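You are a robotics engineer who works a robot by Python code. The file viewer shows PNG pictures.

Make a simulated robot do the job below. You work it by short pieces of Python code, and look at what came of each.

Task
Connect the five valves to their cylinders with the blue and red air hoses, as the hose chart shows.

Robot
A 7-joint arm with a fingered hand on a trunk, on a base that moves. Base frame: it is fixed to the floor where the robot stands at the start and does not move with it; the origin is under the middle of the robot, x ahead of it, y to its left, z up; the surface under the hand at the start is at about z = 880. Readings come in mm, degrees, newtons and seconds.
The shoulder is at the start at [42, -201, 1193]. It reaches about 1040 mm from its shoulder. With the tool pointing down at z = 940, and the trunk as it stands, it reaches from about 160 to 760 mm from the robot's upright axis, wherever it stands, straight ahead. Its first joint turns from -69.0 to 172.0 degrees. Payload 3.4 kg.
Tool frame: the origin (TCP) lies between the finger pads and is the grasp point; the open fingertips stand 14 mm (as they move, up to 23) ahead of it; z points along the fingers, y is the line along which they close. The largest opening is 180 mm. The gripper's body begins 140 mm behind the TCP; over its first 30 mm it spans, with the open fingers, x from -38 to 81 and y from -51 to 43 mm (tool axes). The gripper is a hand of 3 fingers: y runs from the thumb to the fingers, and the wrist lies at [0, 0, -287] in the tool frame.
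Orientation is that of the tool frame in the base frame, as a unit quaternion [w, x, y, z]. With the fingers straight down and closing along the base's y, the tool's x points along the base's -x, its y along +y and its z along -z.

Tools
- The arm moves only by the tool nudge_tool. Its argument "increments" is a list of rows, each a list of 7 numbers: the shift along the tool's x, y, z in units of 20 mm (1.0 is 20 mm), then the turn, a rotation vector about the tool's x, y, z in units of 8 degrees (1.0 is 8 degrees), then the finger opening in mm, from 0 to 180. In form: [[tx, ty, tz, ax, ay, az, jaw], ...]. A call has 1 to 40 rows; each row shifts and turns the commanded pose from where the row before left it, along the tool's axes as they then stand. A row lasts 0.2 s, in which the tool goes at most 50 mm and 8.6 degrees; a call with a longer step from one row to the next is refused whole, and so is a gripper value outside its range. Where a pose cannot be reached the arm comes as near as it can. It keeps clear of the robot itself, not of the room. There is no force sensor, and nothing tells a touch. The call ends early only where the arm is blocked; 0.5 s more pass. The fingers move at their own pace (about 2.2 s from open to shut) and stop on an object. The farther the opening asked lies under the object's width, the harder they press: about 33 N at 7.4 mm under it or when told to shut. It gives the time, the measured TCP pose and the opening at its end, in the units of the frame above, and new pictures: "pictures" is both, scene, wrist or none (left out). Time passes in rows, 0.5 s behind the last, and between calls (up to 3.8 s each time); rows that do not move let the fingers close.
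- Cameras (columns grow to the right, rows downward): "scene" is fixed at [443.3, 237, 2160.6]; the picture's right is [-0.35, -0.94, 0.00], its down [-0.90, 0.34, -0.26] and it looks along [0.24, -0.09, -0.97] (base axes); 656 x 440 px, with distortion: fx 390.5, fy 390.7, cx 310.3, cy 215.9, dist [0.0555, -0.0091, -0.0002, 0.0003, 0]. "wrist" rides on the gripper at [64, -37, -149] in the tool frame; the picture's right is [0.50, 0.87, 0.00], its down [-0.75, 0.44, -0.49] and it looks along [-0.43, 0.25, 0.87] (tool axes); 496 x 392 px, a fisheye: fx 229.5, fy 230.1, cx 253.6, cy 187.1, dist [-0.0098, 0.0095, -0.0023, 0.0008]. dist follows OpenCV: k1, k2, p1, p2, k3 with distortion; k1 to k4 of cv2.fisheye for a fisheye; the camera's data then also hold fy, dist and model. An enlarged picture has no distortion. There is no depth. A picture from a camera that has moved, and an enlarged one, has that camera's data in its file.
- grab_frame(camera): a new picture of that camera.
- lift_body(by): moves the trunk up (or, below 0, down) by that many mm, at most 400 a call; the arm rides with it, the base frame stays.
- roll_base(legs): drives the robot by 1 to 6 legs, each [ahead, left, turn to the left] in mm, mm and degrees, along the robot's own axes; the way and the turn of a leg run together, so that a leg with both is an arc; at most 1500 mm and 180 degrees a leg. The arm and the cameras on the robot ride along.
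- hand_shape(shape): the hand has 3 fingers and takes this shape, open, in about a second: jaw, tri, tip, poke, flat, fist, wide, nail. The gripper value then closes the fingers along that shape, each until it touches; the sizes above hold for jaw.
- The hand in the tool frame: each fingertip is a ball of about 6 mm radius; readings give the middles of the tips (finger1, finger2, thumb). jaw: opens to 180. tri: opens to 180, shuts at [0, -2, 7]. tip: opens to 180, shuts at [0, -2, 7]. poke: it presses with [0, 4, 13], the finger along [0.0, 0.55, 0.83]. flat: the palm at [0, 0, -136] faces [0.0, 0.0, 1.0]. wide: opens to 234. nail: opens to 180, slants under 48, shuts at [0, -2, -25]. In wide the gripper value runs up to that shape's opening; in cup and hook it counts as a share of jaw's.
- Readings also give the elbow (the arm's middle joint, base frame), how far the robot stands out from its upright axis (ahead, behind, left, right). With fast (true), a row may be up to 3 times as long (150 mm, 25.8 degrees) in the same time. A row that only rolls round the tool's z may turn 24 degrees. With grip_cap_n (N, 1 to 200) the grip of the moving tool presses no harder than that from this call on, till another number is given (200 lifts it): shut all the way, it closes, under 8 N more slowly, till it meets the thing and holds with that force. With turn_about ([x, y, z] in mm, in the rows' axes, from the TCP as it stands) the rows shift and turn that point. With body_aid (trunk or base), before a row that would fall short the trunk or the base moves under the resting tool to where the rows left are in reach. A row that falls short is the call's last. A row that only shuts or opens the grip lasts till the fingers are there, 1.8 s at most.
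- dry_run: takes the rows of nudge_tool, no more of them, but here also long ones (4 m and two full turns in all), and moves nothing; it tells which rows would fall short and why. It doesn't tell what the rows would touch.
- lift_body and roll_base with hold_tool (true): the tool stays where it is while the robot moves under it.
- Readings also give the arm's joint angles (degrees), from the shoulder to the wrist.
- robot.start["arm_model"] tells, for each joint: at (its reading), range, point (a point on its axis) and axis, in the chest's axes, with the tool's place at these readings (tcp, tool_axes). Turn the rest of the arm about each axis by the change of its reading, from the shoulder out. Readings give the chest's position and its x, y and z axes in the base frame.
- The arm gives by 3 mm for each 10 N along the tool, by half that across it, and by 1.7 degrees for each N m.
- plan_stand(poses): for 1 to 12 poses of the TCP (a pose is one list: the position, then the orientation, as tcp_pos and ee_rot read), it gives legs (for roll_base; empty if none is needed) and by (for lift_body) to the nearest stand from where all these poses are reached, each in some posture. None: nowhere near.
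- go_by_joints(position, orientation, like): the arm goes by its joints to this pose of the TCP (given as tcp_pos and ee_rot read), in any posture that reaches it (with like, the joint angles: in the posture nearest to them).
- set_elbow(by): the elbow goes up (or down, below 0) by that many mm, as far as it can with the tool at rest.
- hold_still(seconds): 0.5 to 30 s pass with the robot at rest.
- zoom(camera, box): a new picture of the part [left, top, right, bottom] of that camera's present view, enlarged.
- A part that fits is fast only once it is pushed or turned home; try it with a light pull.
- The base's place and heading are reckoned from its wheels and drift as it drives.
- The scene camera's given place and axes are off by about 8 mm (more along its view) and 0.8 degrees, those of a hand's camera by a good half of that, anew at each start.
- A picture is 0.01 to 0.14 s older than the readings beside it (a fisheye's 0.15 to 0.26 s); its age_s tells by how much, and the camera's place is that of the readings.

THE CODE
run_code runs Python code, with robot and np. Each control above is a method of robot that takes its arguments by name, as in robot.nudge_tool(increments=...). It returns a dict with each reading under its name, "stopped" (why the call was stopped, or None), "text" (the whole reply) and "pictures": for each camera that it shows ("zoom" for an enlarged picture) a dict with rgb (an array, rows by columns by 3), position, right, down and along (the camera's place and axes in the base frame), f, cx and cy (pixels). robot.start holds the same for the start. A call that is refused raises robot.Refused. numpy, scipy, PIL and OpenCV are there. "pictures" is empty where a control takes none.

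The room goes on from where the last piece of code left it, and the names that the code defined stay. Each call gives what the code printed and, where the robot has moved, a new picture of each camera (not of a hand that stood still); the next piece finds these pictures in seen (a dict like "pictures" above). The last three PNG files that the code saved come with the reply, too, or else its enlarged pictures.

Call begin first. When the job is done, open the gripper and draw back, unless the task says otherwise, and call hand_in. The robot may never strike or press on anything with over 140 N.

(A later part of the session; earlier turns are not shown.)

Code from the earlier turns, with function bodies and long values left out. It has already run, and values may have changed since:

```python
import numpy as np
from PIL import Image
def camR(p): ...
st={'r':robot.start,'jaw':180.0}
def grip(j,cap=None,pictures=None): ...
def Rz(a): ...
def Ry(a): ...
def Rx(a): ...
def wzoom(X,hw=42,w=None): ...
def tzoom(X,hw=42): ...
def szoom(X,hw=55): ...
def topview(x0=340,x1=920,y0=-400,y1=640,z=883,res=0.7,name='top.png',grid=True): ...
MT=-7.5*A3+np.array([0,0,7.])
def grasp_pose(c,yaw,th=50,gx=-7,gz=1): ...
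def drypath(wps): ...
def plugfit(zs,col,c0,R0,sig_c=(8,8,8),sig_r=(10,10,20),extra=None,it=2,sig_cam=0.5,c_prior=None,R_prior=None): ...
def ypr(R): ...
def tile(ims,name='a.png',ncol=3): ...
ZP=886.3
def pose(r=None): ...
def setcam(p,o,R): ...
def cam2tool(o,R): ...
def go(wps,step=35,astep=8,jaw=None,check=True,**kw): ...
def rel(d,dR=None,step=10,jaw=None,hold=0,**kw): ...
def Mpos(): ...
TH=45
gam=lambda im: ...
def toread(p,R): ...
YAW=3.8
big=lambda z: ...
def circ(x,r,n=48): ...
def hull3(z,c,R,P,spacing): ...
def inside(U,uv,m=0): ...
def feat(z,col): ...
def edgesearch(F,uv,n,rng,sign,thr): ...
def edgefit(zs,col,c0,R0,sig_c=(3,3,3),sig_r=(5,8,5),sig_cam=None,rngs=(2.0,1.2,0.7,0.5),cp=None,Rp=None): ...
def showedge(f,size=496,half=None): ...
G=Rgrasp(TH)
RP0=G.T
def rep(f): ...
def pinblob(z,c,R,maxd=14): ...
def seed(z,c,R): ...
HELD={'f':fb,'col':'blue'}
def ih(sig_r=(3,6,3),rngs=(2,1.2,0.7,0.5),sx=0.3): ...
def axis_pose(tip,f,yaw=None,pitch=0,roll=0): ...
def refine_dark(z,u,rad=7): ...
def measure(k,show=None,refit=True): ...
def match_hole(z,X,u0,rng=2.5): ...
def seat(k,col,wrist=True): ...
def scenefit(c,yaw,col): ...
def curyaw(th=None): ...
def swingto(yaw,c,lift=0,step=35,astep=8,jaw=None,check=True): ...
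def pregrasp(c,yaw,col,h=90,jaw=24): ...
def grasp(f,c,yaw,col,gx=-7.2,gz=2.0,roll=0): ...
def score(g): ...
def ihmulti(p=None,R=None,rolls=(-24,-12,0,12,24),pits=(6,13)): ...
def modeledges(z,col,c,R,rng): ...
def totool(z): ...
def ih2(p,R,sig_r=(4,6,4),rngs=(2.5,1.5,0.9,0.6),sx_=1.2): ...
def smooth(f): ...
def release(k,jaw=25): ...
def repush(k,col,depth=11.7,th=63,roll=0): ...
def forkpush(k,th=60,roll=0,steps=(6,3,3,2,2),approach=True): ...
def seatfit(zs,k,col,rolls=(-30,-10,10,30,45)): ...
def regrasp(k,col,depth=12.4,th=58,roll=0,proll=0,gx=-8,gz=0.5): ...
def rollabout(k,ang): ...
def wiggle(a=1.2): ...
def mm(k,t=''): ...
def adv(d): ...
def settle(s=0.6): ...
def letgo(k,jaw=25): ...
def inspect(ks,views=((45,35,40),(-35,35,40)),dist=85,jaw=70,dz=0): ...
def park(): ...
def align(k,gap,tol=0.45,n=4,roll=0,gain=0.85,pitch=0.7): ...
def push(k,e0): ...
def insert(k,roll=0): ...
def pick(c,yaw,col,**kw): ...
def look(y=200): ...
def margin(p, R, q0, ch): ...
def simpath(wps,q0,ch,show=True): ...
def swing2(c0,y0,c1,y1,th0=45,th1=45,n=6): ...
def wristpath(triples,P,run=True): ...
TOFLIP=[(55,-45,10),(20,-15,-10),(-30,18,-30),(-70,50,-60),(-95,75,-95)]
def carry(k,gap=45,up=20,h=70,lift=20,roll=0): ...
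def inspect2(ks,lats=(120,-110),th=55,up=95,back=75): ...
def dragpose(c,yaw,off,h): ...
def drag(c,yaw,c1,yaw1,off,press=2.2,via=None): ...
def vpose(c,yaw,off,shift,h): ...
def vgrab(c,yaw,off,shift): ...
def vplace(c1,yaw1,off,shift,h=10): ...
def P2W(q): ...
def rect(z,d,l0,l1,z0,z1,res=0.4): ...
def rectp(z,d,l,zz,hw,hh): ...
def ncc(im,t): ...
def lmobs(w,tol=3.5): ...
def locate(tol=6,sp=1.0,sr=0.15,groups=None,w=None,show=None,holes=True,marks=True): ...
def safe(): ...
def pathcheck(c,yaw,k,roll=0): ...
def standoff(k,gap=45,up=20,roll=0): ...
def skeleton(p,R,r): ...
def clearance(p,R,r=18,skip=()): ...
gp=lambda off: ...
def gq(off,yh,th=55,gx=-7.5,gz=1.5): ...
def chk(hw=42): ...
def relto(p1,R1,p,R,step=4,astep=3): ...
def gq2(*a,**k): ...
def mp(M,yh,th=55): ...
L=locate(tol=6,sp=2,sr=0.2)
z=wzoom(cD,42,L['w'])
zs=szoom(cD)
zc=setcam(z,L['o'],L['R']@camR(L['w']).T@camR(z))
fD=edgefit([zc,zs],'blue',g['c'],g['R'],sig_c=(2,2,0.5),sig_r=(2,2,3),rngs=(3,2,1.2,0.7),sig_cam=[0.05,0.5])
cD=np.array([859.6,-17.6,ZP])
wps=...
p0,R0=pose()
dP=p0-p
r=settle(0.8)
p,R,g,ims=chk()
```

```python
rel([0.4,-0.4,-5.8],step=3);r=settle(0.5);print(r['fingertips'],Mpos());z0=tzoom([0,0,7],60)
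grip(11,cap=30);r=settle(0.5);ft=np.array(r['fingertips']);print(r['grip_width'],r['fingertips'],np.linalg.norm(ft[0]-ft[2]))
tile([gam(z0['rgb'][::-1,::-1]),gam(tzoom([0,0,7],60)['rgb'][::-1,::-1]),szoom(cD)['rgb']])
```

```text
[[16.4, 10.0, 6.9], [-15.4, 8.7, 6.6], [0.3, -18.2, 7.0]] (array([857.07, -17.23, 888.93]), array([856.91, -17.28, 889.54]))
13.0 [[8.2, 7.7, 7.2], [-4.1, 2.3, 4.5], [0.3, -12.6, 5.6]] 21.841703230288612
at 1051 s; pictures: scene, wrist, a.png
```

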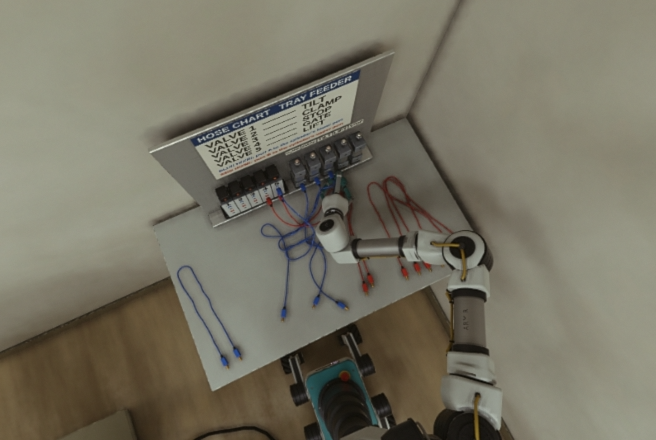

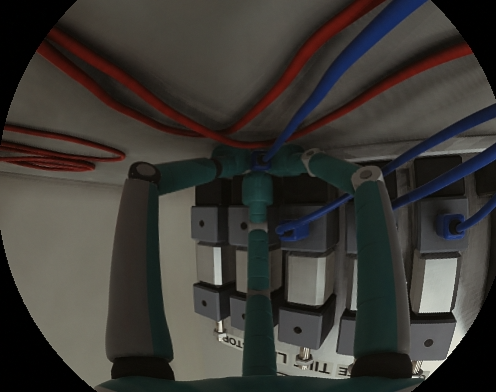

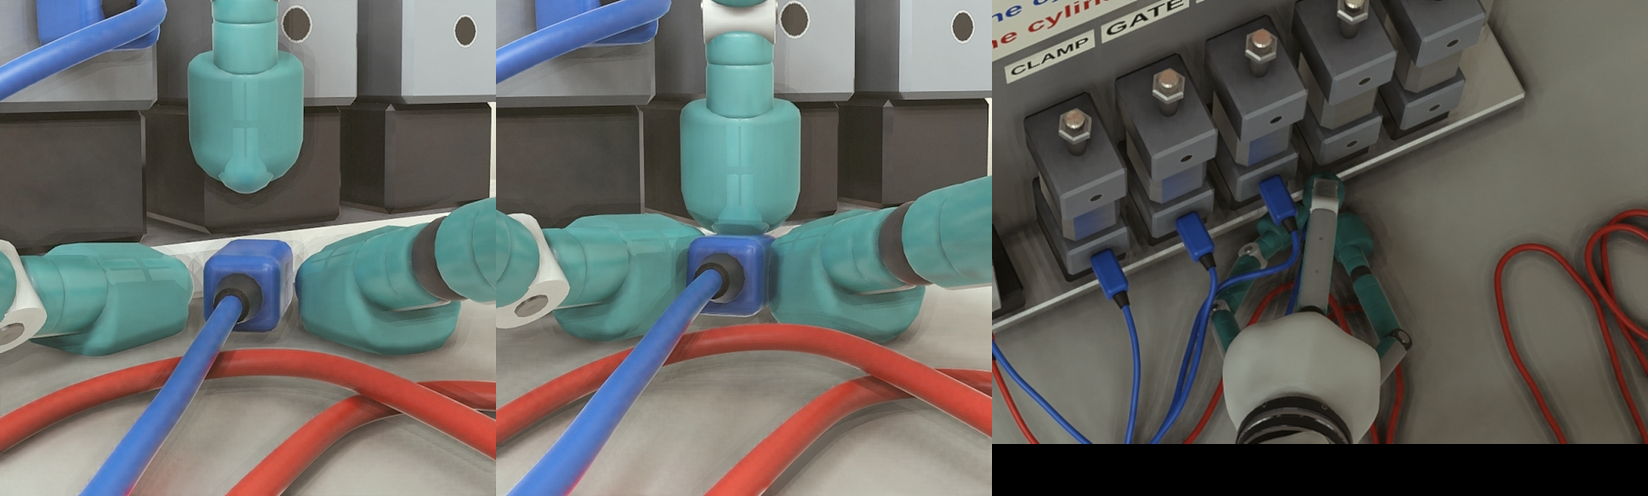

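```python
p0,R0=pose();M0=p0+R0@MT;print(M0,Mpos())
go([mp(M0+[-4,-7,1.5],-27),mp(M0+[-11,-22,2],-22)],step=4,astep=3);r=settle(0.5);print(r['grip_width'],r['fingertips'],Mpos())
ims=[gam(tzoom([0,0,7],60)['rgb'][::-1,::-1])]
if r['grip_width']>11.5:
    go([mp(M0+[-24,-48,2],-12)],step=5,astep=3);r=settle(0.5);print(r['grip_width'],r['fingertips'],Mpos())
tile(ims+[gam(tzoom([0,0,7],60)['rgb'][::-1,::-1]),szoom(M0+[-26,-50,5])['rgb']])
```

```text
[858.31 -17.77 888.24] (array([857.  , -16.09, 888.39]), array([858.31, -17.77, 888.24]))
10.6 [[8.5, 8.7, 7.3], [-4.4, 2.1, 6.1], [-0.1, -12.1, 7.8]] (array([846.68, -38.63, 890.1 ]), array([844.71, -37.83, 891.54]))
at 1054 s; pictures: scene, wrist, a.png
```

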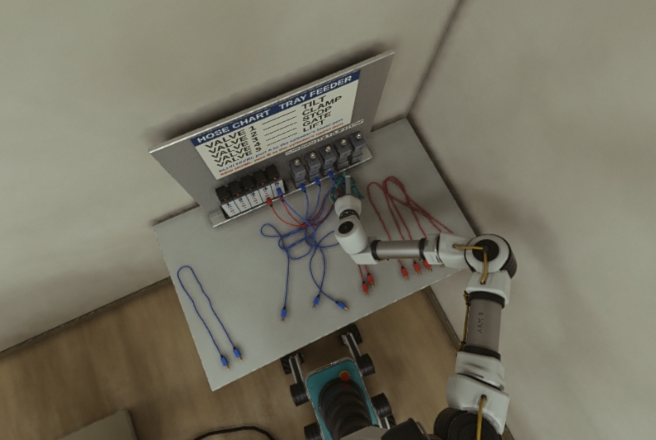

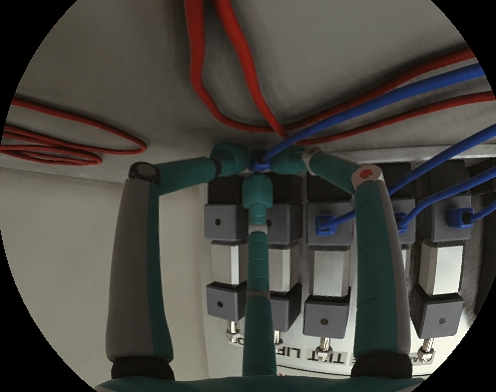

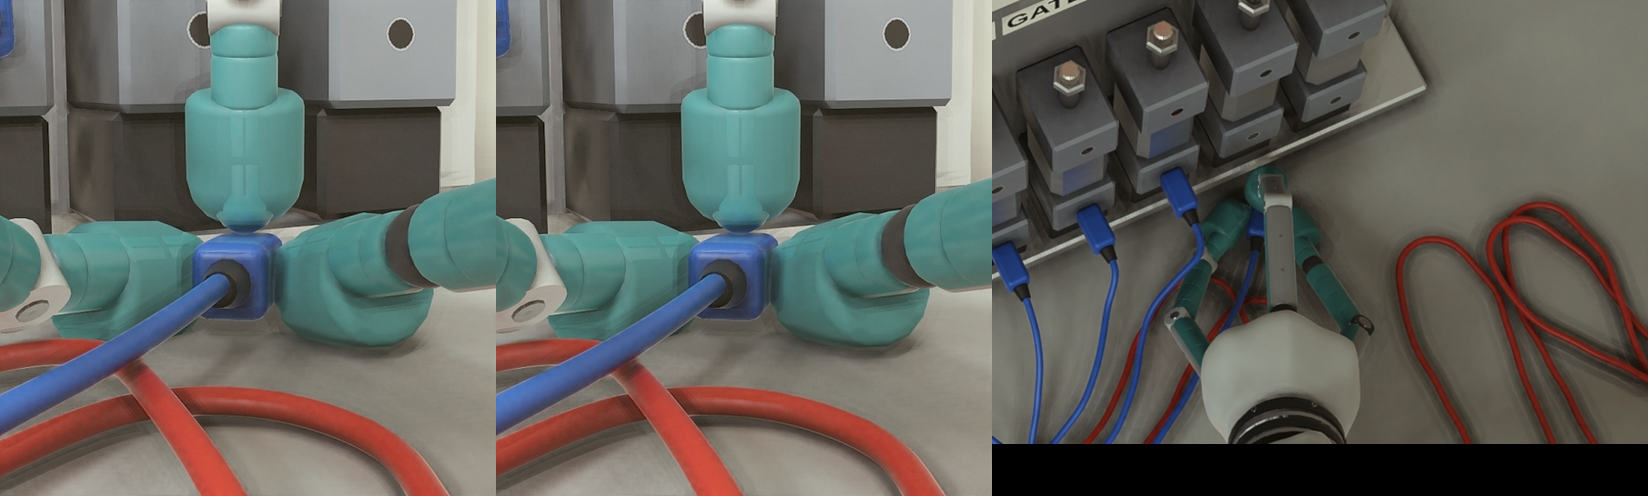

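```python
go([mp(M0+[-28,-48,2],-14)],step=5,astep=3);settle(0.5);print(Mpos())
rel([0,0,-2],step=2);settle(0.5);grip(25,cap=40);settle(0.5);rel([0,0,12],step=4);rel([-15,0,40],step=10);r=settle(0.8)
c0=M0+[-28,-48,0]+Rz(-22)@[5,0,0];c0[2]=ZP
L=locate(tol=6,sp=2,sr=0.2);p,R=cam2tool(L['o'],L['R']);print(L['n'],L['rms'],L['d'])
z=wzoom(c0,42,L['w']);zs=szoom(c0);zc=setcam(z,L['o'],L['R']@camR(L['w']).T@camR(z))
g=plugfit([zc],'blue',c0,Rz(-25),sig_c=(8,8,0.1),sig_r=(0.5,0.5,15),sig_cam=0.05);print(g['c'],ypr(g['R']),g['inl'])
fD=edgefit([zc,zs],'blue',g['c'],g['R'],sig_c=(2,2,0.5),sig_r=(2,2,3),rngs=(3,2,1.2,0.7),sig_cam=[0.05,0.5])
print(fD['c'],ypr(fD['R']),fD['inl'],fD['n'],fD['dc']);tile(showedge(fD)+[zs['rgb']])
```

```text
(array([832.2 , -66.25, 887.15]), array([832.69, -66.26, 887.64]))
(5, 6) 0.2988094241008087 [-0.36 -0.6   0.38  0.06  0.   -0.02]
[824.02 -56.37 886.28] [-50.13  -0.19  -0.02] 0.6
[826.29 -57.11 885.31] [-48.97  -1.63  -0.35] 0.7889908256880734 [{'body': 96, 'pin': 22, 'base': 27, 'hose': 28}, {'body': 17, 'pin': 21, 'boot': 7}] [[-0.01  0.    0.01]
 [ 1.09 -0.18  0.37]]
at 1064 s; pictures: scene, wrist, a.png
```

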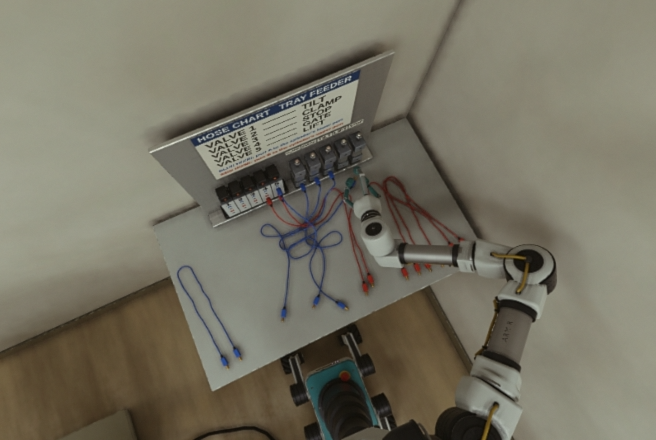

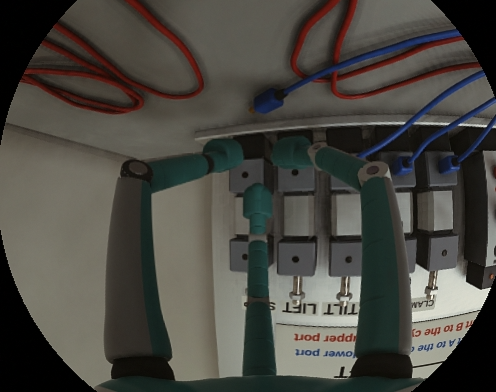

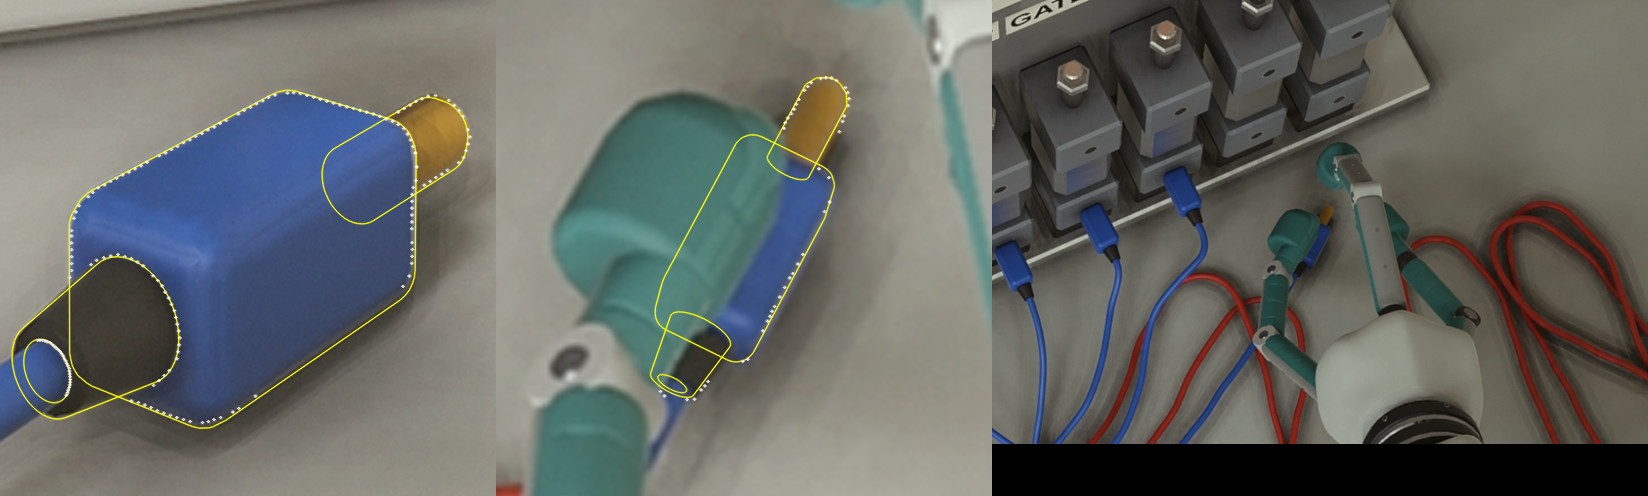

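```python
cD=np.array([824.8,-56.5,ZP]);yD=-47
for h in (0,12,35,60,90): print(h,clearance(*grasp_pose(cD+[0,0,h],yD,TH)))
print(drypath([grasp_pose(cD+[0,0,h],yD,TH) for h in (90,35,0)]))
go([grasp_pose(cD+[0,0,75],-25,TH),grasp_pose(cD+[0,0,70],yD,TH)],step=12,astep=5,jaw=24);st['yaw']=yD
f=pregrasp(cD,yD,'blue',h=60);tile(showedge(f))
```

```text
0 ('TILT_L', np.float64(24.7), 'face', np.float64(40.9))
12 ('TILT_L', np.float64(16.9), 'face', np.float64(40.9))
35 ('TILT_L', np.float64(9.0), 'face', np.float64(40.9))
60 ('TILT_L', np.float64(18.1), 'face', np.float64(40.9))
90 ('TILT_L', np.float64(40.2), 'face', np.float64(40.9))
every row is in reach
wrist fit [ 2.01 -1.79 -0.59] [-1.4  -1.31  0.22] 0.84 [{'body': 105, 'pin': 10, 'base': 29, 'hose': 30}] [87.9, 36.1, -115.1, 97.2, 41.9, -84.7, 62.1]
at 1071 s; pictures: scene, wrist, a.png
```

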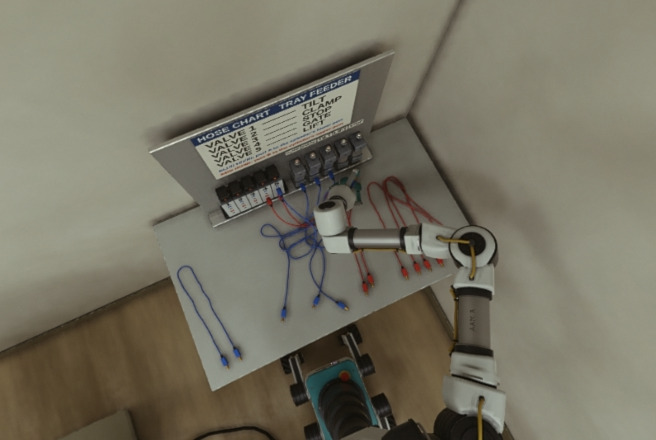

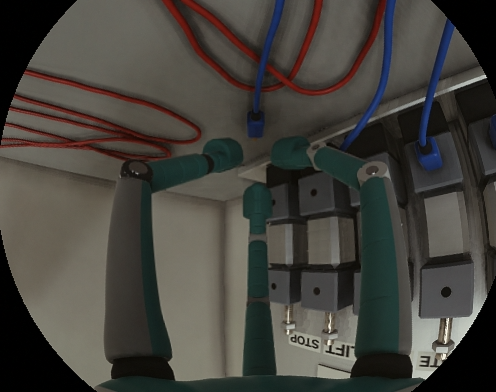

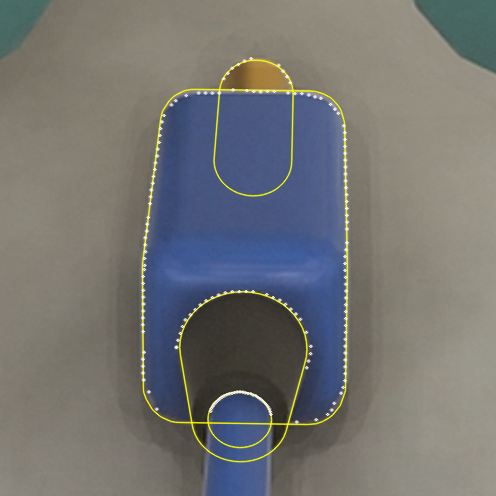

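```python
ims=grasp(f,cD,yD,'blue',gz=1.3);tile(ims)
```

```text
above: M [-7.39  0.43 13.99] z 13.2 0.73
down 2.640648000035867 2.745205047098125 [[15.7, 8.7, 7.1], [-16.6, 10.0, 7.0], [-0.1, -19.0, 7.1]]
held 10.4 [[10.7, 9.4, 9.0], [-6.6, 2.8, 5.8], [-0.1, -11.9, 6.5]]
{'M_in_plug': array([-7.91, -3.07,  0.16]), 'ypr': array([ 1.95,  7.4 , -0.92]), 'tip': array([33.53,  4.21,  4.16]), 'inl': 0.8, 'sd': array([0.35, 0.39, 0.37, 2.62, 1.29, 1.84]), 'n': [{'body': 4, 'base': 16, 'hose': 5}]}
at 1078 s; pictures: scene, wrist, a.png
```

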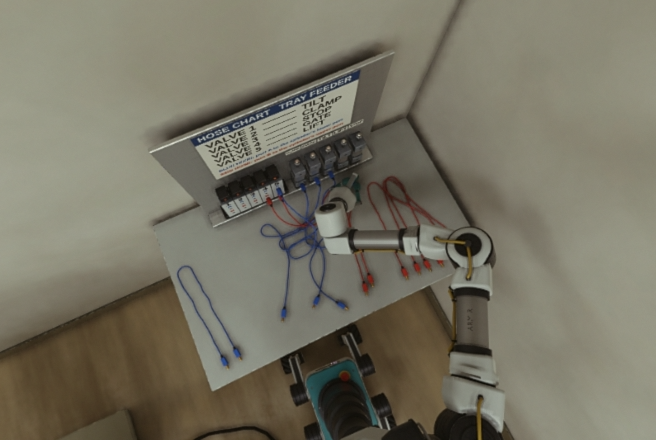

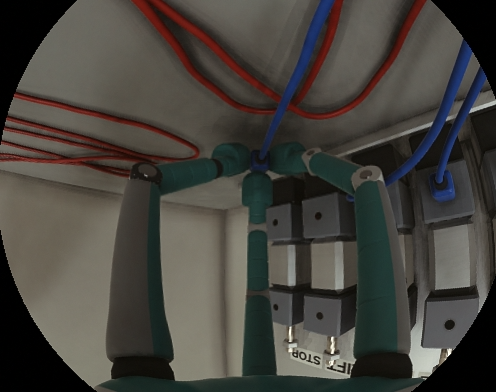

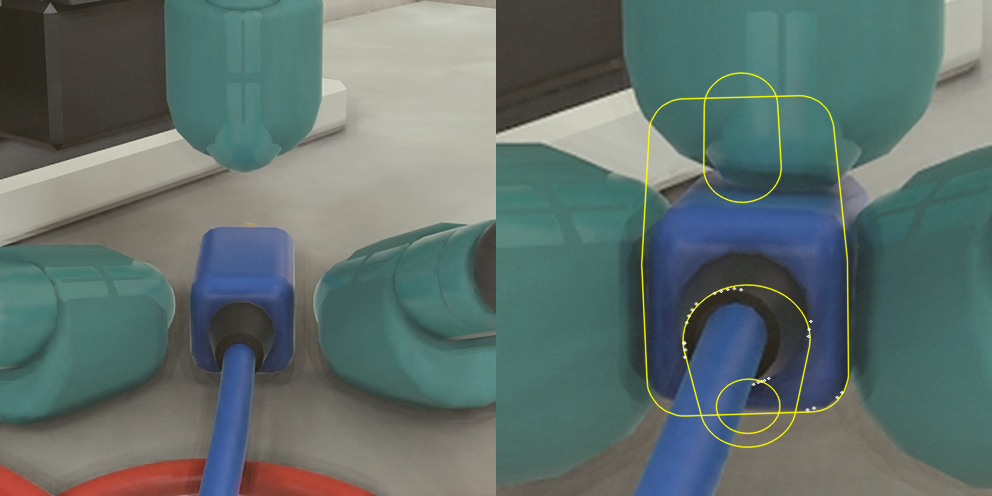

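```python
p0,R0=pose();M0=p0+R0@MT
wps=[mp(M0+[-8,-8,6],-30,47),mp(M0+[-14,-6,18],-10,52),mp(M0+[-16,0,40],YAW,57)]
for w_ in wps: print(clearance(*w_))
go(wps,step=10,astep=6);st['yaw']=YAW
f=standoff(18)
z=totool(tzoom([0,0,10],42));best=[]
for ya in (-10,-5,0,5):
  for pi in (14,20,25):
    R0=RP0@Rz(ya)@Ry(pi);c0=MT-R0@np.array([-7.6,-2,2.0])
    g=edgefit([z],'blue',c0,R0,sig_c=(0.3,2,2),sig_r=(8,6,4),rngs=(2.5,1.2,0.7,0.5));best.append((score(g),g))
best.sort(key=lambda a:-a[0]);print(best[0][0],rep(best[0][1]))
tile(showedge(f)+showedge(best[0][1])+[szoom(Mpos()[0])['rgb']])
```

```text
('TILT_L', np.float64(38.1), 'face', np.float64(44.9))
('TILT_L', np.float64(52.6), 'face', np.float64(50.0))
('TILT_L', np.float64(51.2), 'face', np.float64(53.0))
[[11.1, 9.7, 7.8], [-9.5, 4.9, 7.8], [0.4, -11.8, 8.2]] [85.6, 64.8, -120.5, 111.9, -4.2, -41.4, 43.1] [320.6, -292.7, 1259.7]
multi 50 {'M_in_plug': array([-7.32, -2.69,  1.31]), 'ypr': array([-6.78, -0.79,  2.65]), 'tip': array([33.39, -1.2 , -1.64]), 'inl': 0.97, 'sd': array([0.16, 0.15, 0.28, 1.67, 0.45, 0.53]), 'n': [{'body': 15, 'base': 26, 'hose': 30}]}
51.43308103208746 {'M_in_plug': array([-7.45, -2.76,  1.36]), 'ypr': array([-6.67, -1.06,  1.33]), 'tip': array([33.52, -1.11, -1.91]), 'inl': 0.99, 'sd': array([0.17, 0.18, 0.28, 2.02, 0.46, 0.58]), 'n': [{'body': 14, 'base': 29, 'hose': 30}]}
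at 1082 s; pictures: scene, wrist, a.png
```

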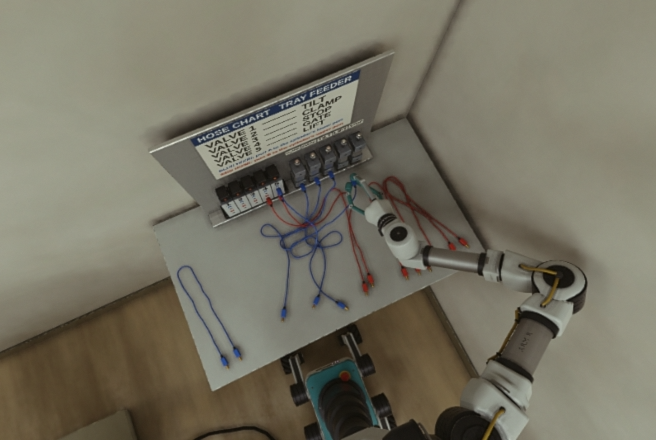

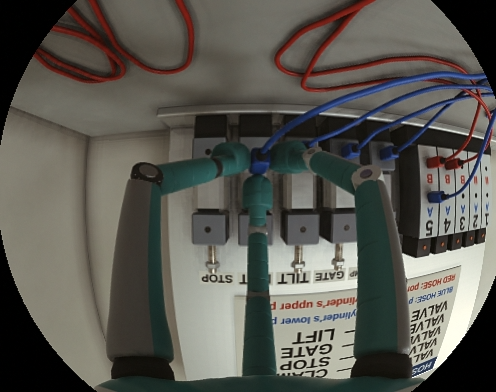

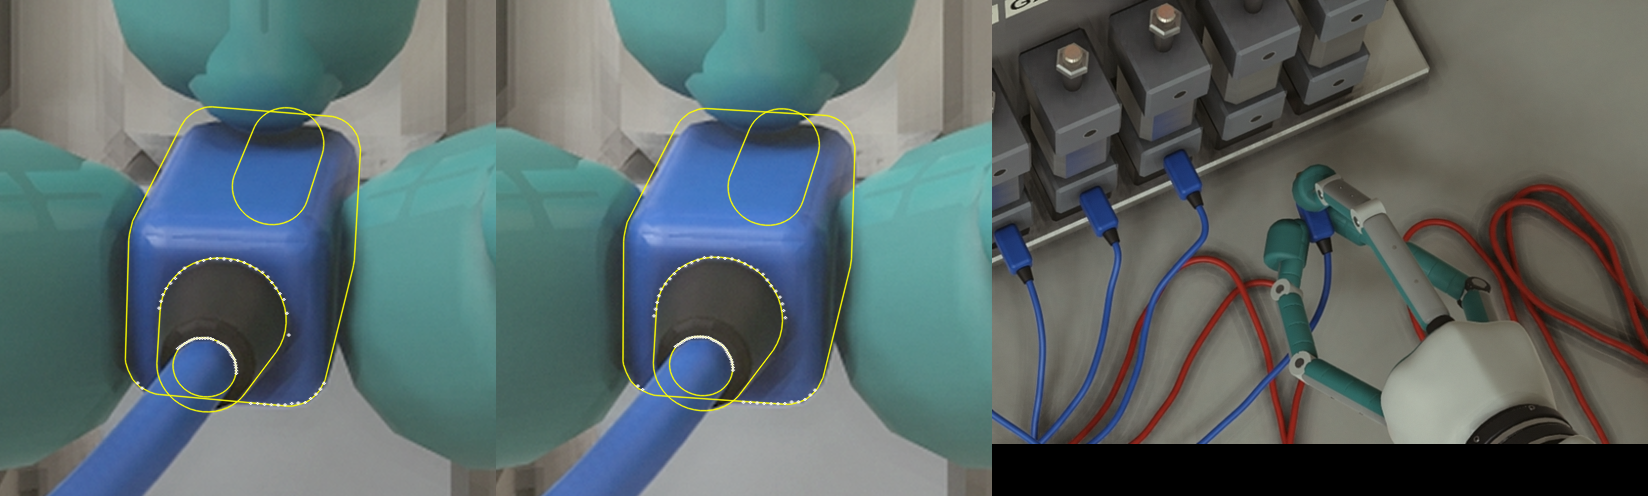

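```python
grip(7.8,cap=40);r=settle(0.6);print(r['grip_width'],r['fingertips'])
f=ihmulti(rolls=(-8,0,8),pits=(3,10,17,24))
p,R,f,e,a=measure(18);tile(showedge(f));print(st['r']['fingertips'])
```

```text
10.1 [[10.1, 9.4, 7.7], [-3.8, 2.4, 4.7], [0.4, -10.0, 7.6]]
multi 22 {'M_in_plug': array([-7.7 , -0.92,  0.96]), 'ypr': array([  4.72, -10.42,   3.08]), 'tip': array([32.79,  3.69, -6.99]), 'inl': 0.85, 'sd': array([0.3 , 0.39, 0.3 , 1.67, 1.2 , 1.27]), 'n': [{'body': 18, 'base': 5, 'hose': 11}]}
  tip [-46.2    2.17  25.34] y/p [5.21 7.65] | nh (4, 11) rms 0.28 d [-1.24 -0.36 -0.68] | inhand [ 4.75 -6.11  4.48] M [-6.25  0.86  0.42] inl 0.72 [[9, 7, 12], [6, 2, 3]] pin 2
[[10.1, 9.4, 7.7], [-3.8, 2.4, 4.7], [0.4, -10.0, 7.6]]
at 1084 s; pictures: scene, wrist, a.png
```

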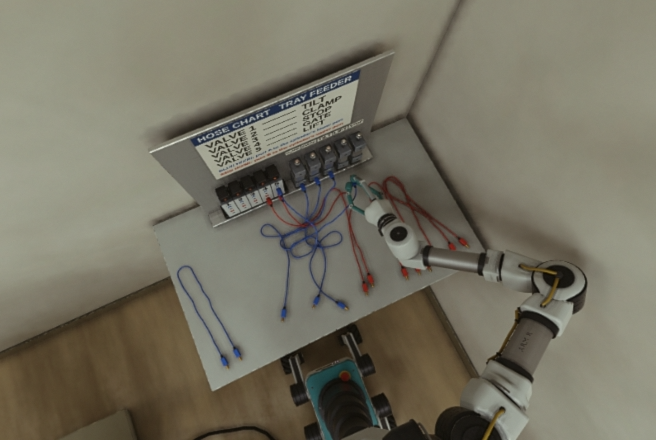

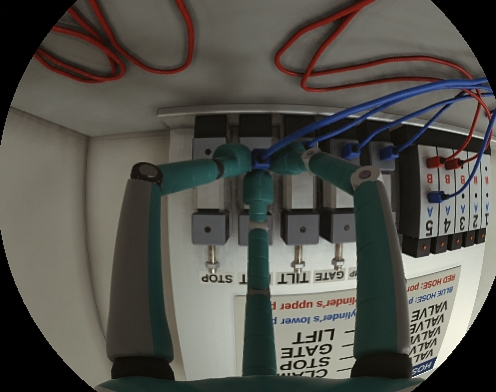

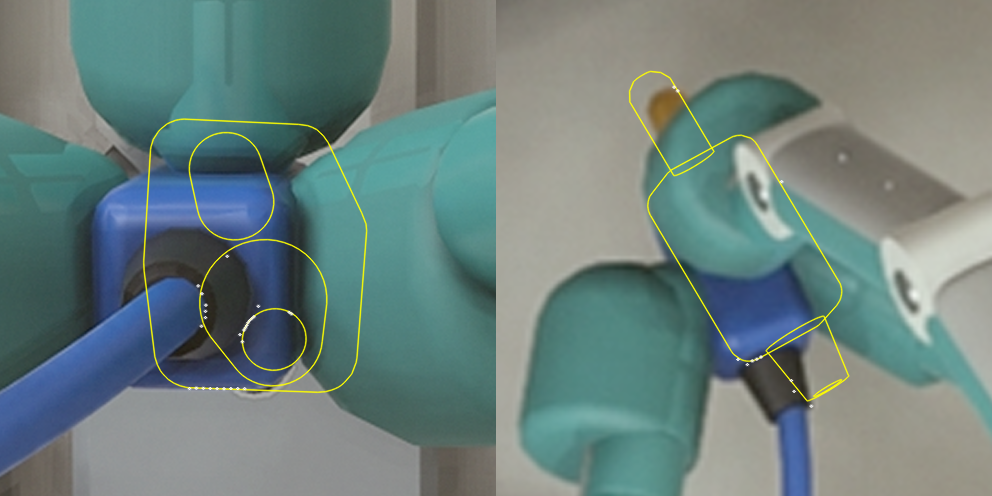

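```python
def ihmulti(p=None,R=None,rolls=(-15,0,15),pits=(10,17),yaws=(-6,0,6),mzs=(2.0,)):
    z=totool(tzoom([0,0,10],42));best=None
    ft=np.array(st['r']['fingertips']);lat=-((ft[0]+ft[2])/2-MT)@G.T[:,1]
    for ya in yaws:
      for ro in rolls:
        for pi in pits:
          for mz in mzs:
            R0=RP0@Rz(ya)@Ry(pi);c0=MT-R0@np.array([HELD['gx'],lat,mz]);R0=R0@Rx(ro)
            g=edgefit([z],HELD['col'],c0,R0,sig_c=(0.3,2,2),sig_r=(8,6,3),rngs=(2.5,1.2,0.7,0.5));s=score(g)
            if best is None or s>best[0]: best=(s,g)
    HELD['f']=best[1];print('multi',round(best[0]),'lat',round(lat,1),rep(best[1]));return best[1]
HELD['gx']=-7.6
import time;t=time.time()
f=ihmulti(rolls=(0,),pits=(14,20,26),yaws=(-8,-3,3));print(time.time()-t)
p,R,f,e,a=measure(18);tile(showedge(f))
```

```text
multi 63 lat -2.4 {'M_in_plug': array([-7.2 , -3.51,  1.01]), 'ypr': array([ -3.63, -15.54,  -0.13]), 'tip': array([31.87,  1.49, -9.87]), 'inl': 0.95, 'sd': array([0.14, 0.16, 0.28, 1.13, 0.36, 0.54]), 'n': [{'body': 25, 'base': 30, 'hose': 31}]}
3.3676183223724365
  tip [-46.41   1.26  19.99] y/p [-3.72 -1.45] | nh (4, 11) rms 0.29 d [-1.23 -0.37 -0.68] | inhand [ -4.3  -15.24  -0.9 ] M [-5.64 -3.23  0.72] inl 0.90 [[22, 35, 29], [6, 2, 21]] pin 2
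at 1084 s; pictures: a.png
```

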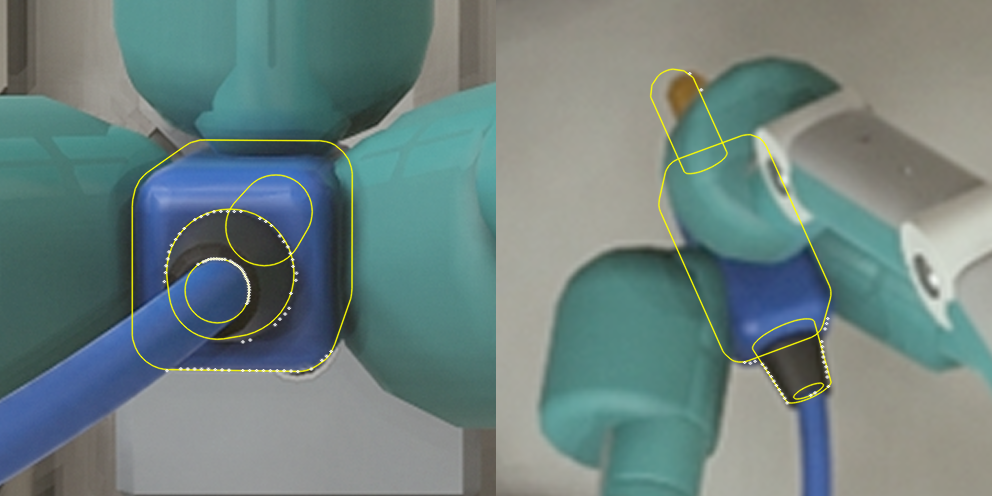

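```python
HELD['hist']=[]
align(18,12,n=2,tol=0.8);e=align(18,3,n=3);tile(showedge(HELD['f']));print(st['r']['fingertips'])
```

```text
tip [-46.77   0.66  20.2 ] y/p [-4.49 -1.25] | nh (4, 11) rms 0.28 d [-1.23 -0.36 -0.68] | inhand [ -5.09 -15.03  -0.83] M [-5.27 -3.02  0.64] inl 0.86 [[23, 37, 31], [10, 6, 22]] pin 6
  tip [-12.05  -1.52  -1.68] y/p [ 0.01 -1.16] | nh (2, 8) rms 0.22 d [-0.42 -0.46 -0.69] | inhand [ -5.21 -17.06  -2.23] M [-5.09 -2.91  0.6 ] inl 0.88 [[25, 32, 30], [7, 5, 22]] pin 5
  tip [-11.68  -0.47  -0.21] y/p [-0.21  0.58] | nh (3, 9) rms 0.51 d [ 0.04  0.03 -1.06] | inhand [ -5.35 -15.23  -1.54] M [-5.21 -2.81  0.39] inl 0.91 [[25, 33, 29], [9, 8, 23]] pin 8
aligned [-11.67  -0.57  -0.29] [-0.21 -0.66]
  tip [-11.54  -0.68  -0.2 ] y/p [-0.49  0.61] | nh (3, 9) rms 0.51 d [ 0.04  0.03 -1.06] | inhand [ -5.64 -15.19  -1.79] M [-5.34 -2.74  0.39] inl 0.89 [[24, 29, 31], [12, 6, 22]] pin 6
  tip [-3.7  -0.44  0.12] y/p [-0.84  0.47] | nh (2, 6) rms 0.25 d [-0.26 -1.58 -0.73] | inhand [ -6.52 -15.85  -1.75] M [-5.04 -2.61  0.67] inl 0.94 [[25, 32, 31], [12, 6, 22]] pin 6
  tip [-2.78 -0.09 -0.73] y/p [-0.2   0.32] | nh (2, 7) rms 0.23 d [ 0.08 -1.02 -0.79] | inhand [ -5.93 -16.04  -1.45] M [-4.97 -2.51  0.63] inl 0.90 [[28, 36, 29], [11, 6, 24]] pin 6
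aligned [-2.79 -0.19 -0.18] [-0.2  -0.04]
[[10.2, 7.8, 6.8], [-4.1, 2.4, 6.4], [-0.1, -10.5, 7.4]]
at 1092 s; pictures: scene, wrist, a.png
```

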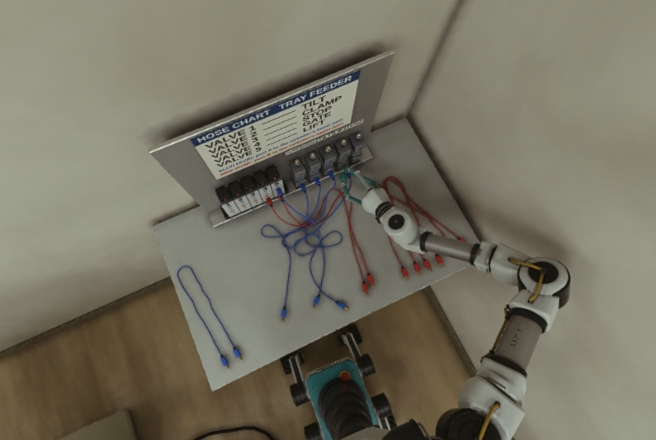

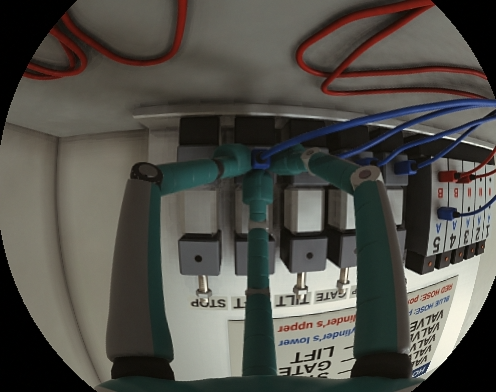

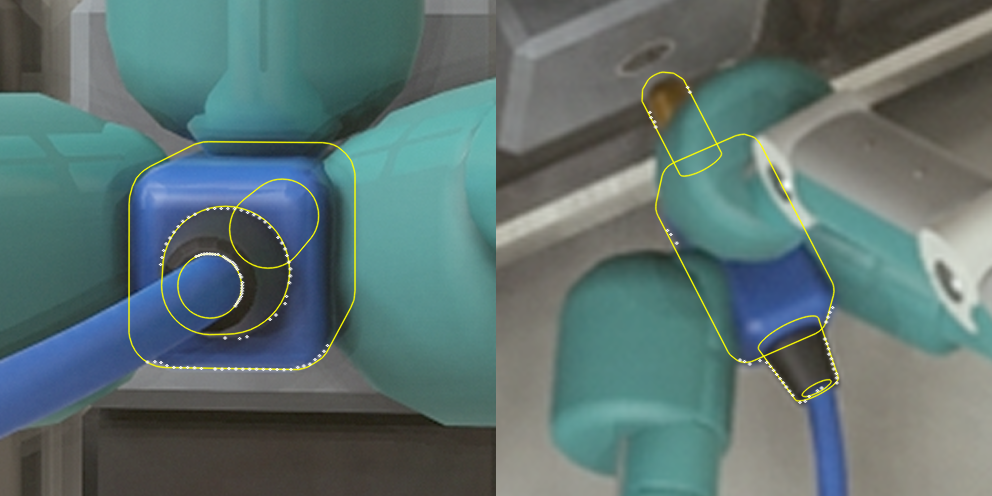

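```python
HELD['gx0']=HELD['gx'];ok=push(18,e);print(ok);tile(showedge(HELD['f']))
if ok: letgo(18)
```

```text
tip [4.64 1.67 0.95] y/p [1.18 3.07] | nh (2, 7) rms 0.26 d [-0.19 -0.38 -1.23] | inhand [ -4.44 -13.34  -0.55] M [-4.48 -2.77  0.54] inl 0.93 [[23, 36, 30], [8, 25]] pin 0
    entered cmd 6.5 M [-25.76  -1.72  -0.16]
   rear offset [ 0.77 -0.83]
  tip [10.4   2.09 -0.37] y/p [ 2.47 -0.52] | nh (3, 7) rms 0.32 d [ 0.01  0.47 -0.23] | inhand [ -3.33 -16.75   0.49] M [-3.15 -2.68  1.25] inl 0.86 [[20, 35, 30], [6, 22]] pin 0
    pushed cmd 19.0 M [-18.59  -1.87   1.09]
  tip [13.22  3.23 -1.09] y/p [ 4.33 -1.89] | nh (3, 5) rms 0.22 d [-0.6  -0.41 -0.29] | inhand [ -1.4  -18.17   1.15] M [-3.56 -2.93  1.32] inl 0.91 [[22, 37, 29], [3, 23]] pin 0
    wiggled cmd 19.0 M [-15.98  -1.95   1.13]
  tip [14.57  2.   -0.59] y/p [ 2.4  -1.25] | nh (3, 5) rms 0.22 d [-0.06 -0.79 -0.68] | inhand [ -3.38 -17.55  -0.51] M [-3.35 -2.67  1.21] inl 0.92 [[23, 35, 32], [5, 25]] pin 0
    wiggled cmd 20.8 M [-14.61  -1.9    1.25]
  tip [14.25  1.97 -0.37] y/p [ 2.55 -0.07] | nh (3, 5) rms 0.21 d [-0.73 -0.17  0.24] | inhand [ -3.12 -16.6    0.36] M [-4.47 -2.54  1.11] inl 0.90 [[22, 32, 32], [4, 25]] pin 0
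    pulled cmd 13.3 M [-16.08  -1.94   0.73]
True
at 1114 s; pictures: scene, wrist, a.png
```

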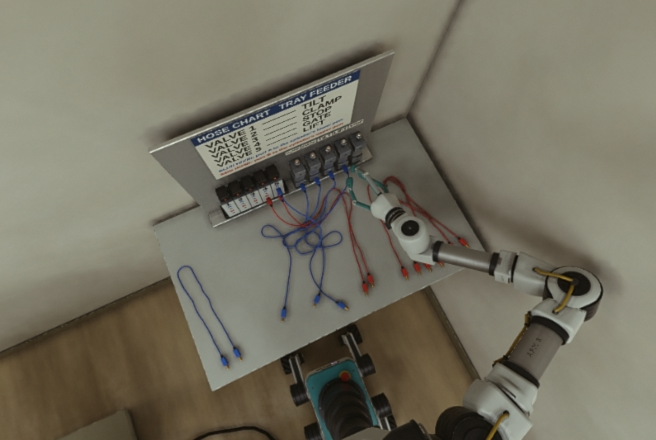

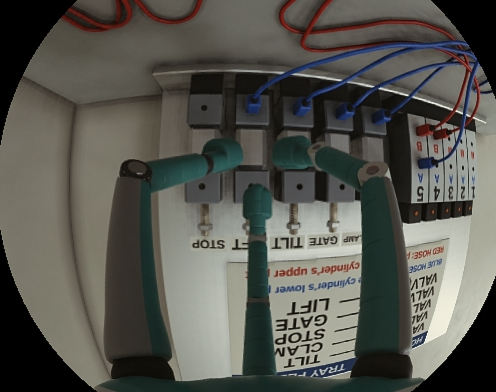

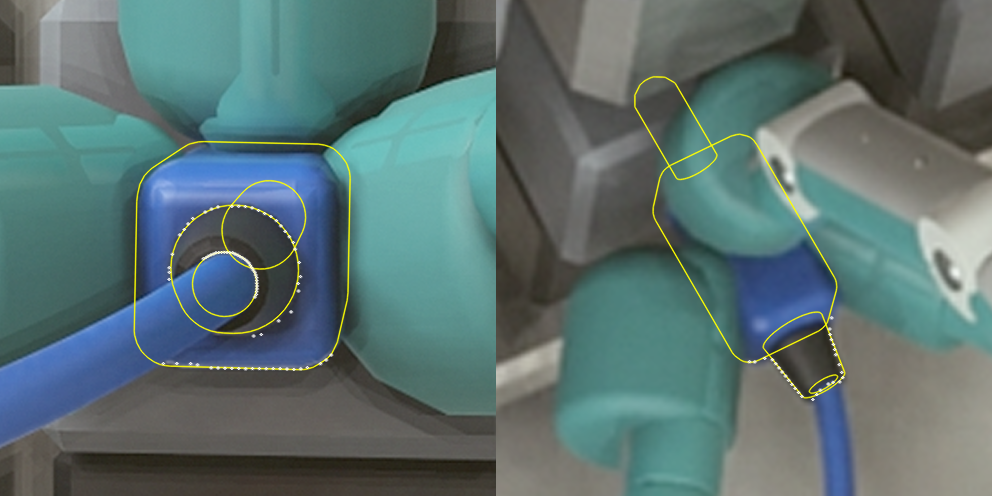

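```python
fs=inspect2([17,18],lats=(130,-90));ims=sum([showedge(f,400) for f in fs],[])
fs=inspect2([4],lats=(-130,110),up=40);ims+=sum([showedge(f,400) for f in fs],[])
tile(ims,ncol=4)
```

```text
view 130 (10, 17) [-1.17 -0.94 -1.12] [97.1, 47.7, -119.7, 123.1, 17.9, -63.5, 41.2]
view -90 (4, 10) [-0.28 -0.87 -0.18] [96.3, 72.7, -118.9, 115.6, 20.2, -38.1, 20.6]
TILT_L tip [13.09  0.13 -0.48] centre [-12.91   0.07  -0.44] [ 0.14 -0.09 -3.46] 0.93 144 [[-0.0, 0.0, -0.0], [0.0, -0.0, 0.0]]
LIFT_L tip [13.1   0.04 -0.46] centre [-12.9   -0.01  -0.21] [ 0.12 -0.56  2.86] 0.98 176 [[0.0, 0.0, 0.0], [-0.0, -0.0, -0.0]]
view -130 (10, 23) [ 0.62  0.58 -0.2 ] [90.5, 54.8, -115.4, 122.2, 14.5, -59.5, 35.0]
view 110 (8, 15) [-0.51 -0.54 -2.06] [88.7, 21.7, -110.0, 114.5, 22.6, -80.6, 45.7]
5A tip [13.52 -0.64 -0.79] centre [-12.47  -0.19  -0.37] [-0.98 -0.93 56.45] 0.92 139 [[0.0, 0.0, 0.0], [-0.0, -0.0, -0.0]]
at 1126 s; pictures: scene, wrist, a.png
```

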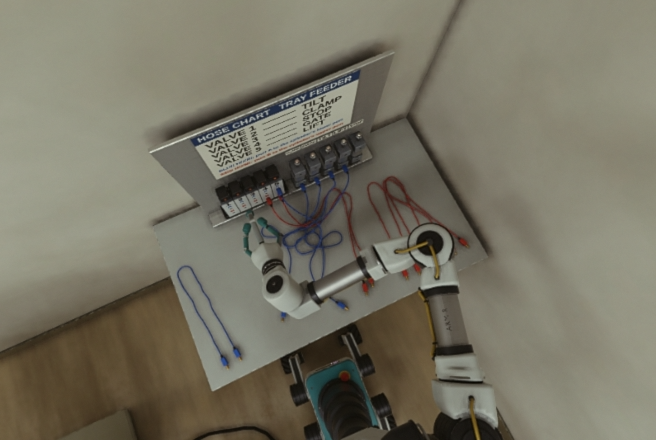

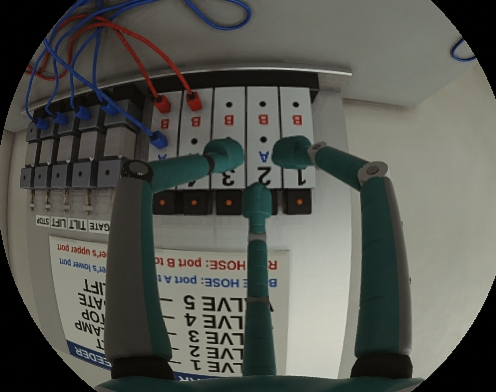

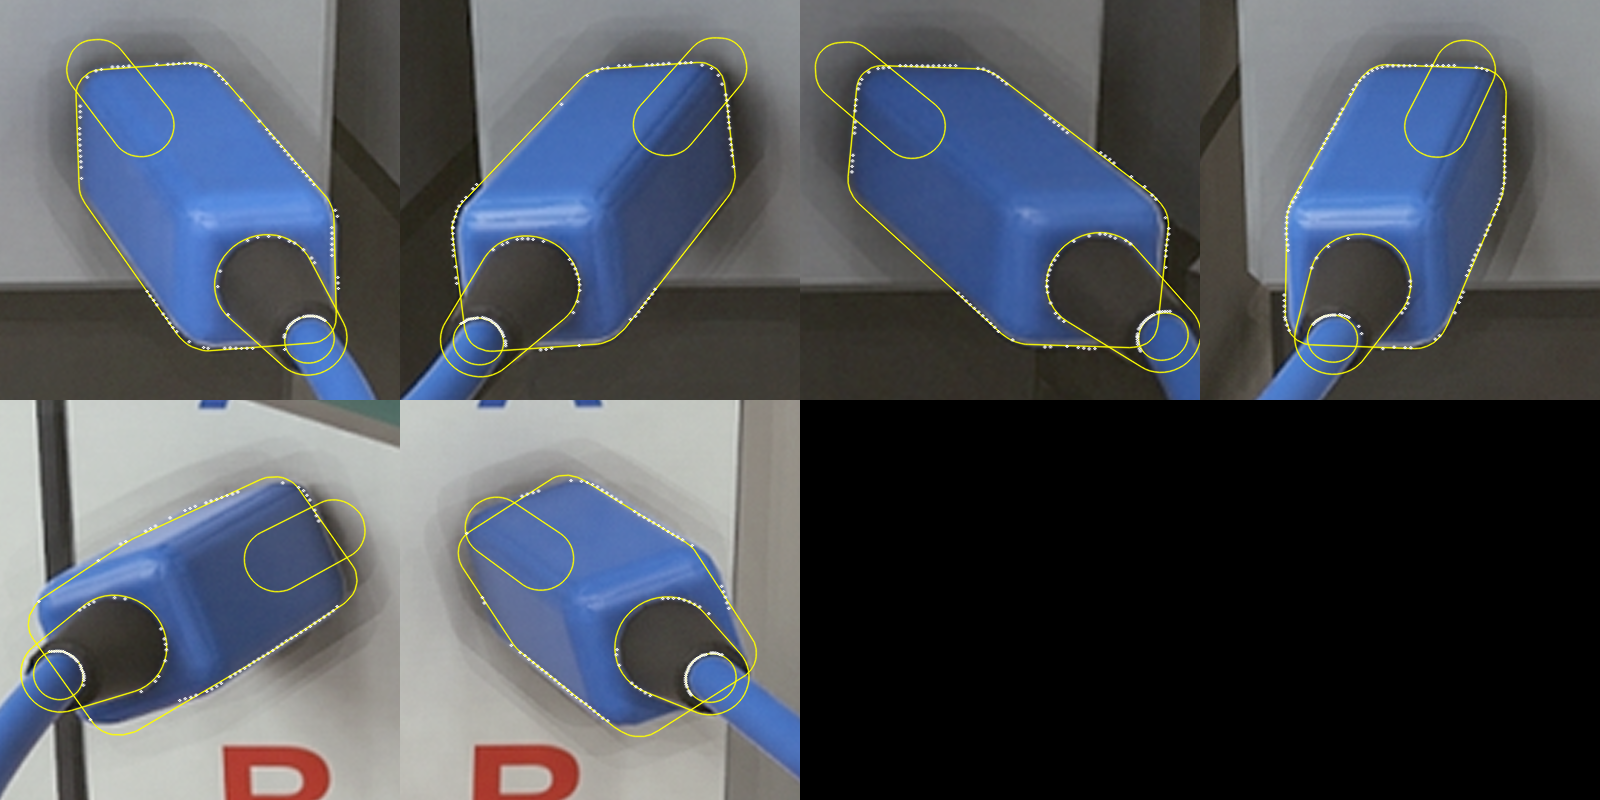

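```python
go([grasp_pose([660,240,1170],YAW,45)],step=30);settle(0.5)
wristpath(TOFLIP,np.array([620,280,1200.]))
go([grasp_pose([680,260,1150],YAW,45)]);st['yaw']=YAW;r=settle(1);print(r['joint angles'],r['elbow'])
topview(420,900,-400,80,res=0.45);
```

```text
[104.  50. -99. 137.  55. -45.  10.] [ 647.  298. 1195.] [ 0.51  0.62 -0.6 ] elbow [ 397. -232. 1353.] wrist [ 502.  120. 1366.]
[ 101.   58. -112.  134.   20.  -15.  -10.] [ 629.  300. 1199.] [ 0.44  0.83 -0.34] elbow [ 356. -271. 1324.] wrist [ 502.   62. 1296.]
[ 104.   58. -114.  117.  -30.   18.  -30.] [ 619.  287. 1199.] [ 0.25  0.89 -0.38] elbow [ 354. -271. 1339.] wrist [ 546.   32. 1309.]
[ 112.   48. -100.  109.  -70.   50.  -60.] [ 617.  275. 1199.] [ 0.27  0.6  -0.75] elbow [ 394. -223. 1396.] wrist [ 539.  103. 1415.]
[114.  34. -91. 112. -95.  75. -95.] [ 620.  276. 1199.] [ 0.5   0.23 -0.83] elbow [ 440. -146. 1431.] wrist [ 477.  209. 1439.]
  -> [100.8, 49.4, -95.9, 137.3, 54.7, -47.7, 9.9] [647.6, 297.9, 1195.0]
  -> [95.4, 58.3, -108.3, 135.1, 20.6, -17.5, -12.7] [630.1, 300.8, 1198.9]
  -> [104.1, 58.1, -114.1, 117.4, -30.0, 17.0, -30.2] [620.0, 286.9, 1199.6]
  -> [109.1, 48.1, -97.0, 109.9, -72.8, 51.2, -58.2] [616.1, 273.7, 1197.9]
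  -> [113.0, 33.4, -89.3, 112.5, -95.8, 76.3, -94.2] [619.7, 274.0, 1199.3]
[117.8, 25.3, -101.3, 114.0, -113.2, 77.2, -150.3] [456.3, -90.7, 1454.2]
at 1142 s; pictures: scene, wrist, top.png
```

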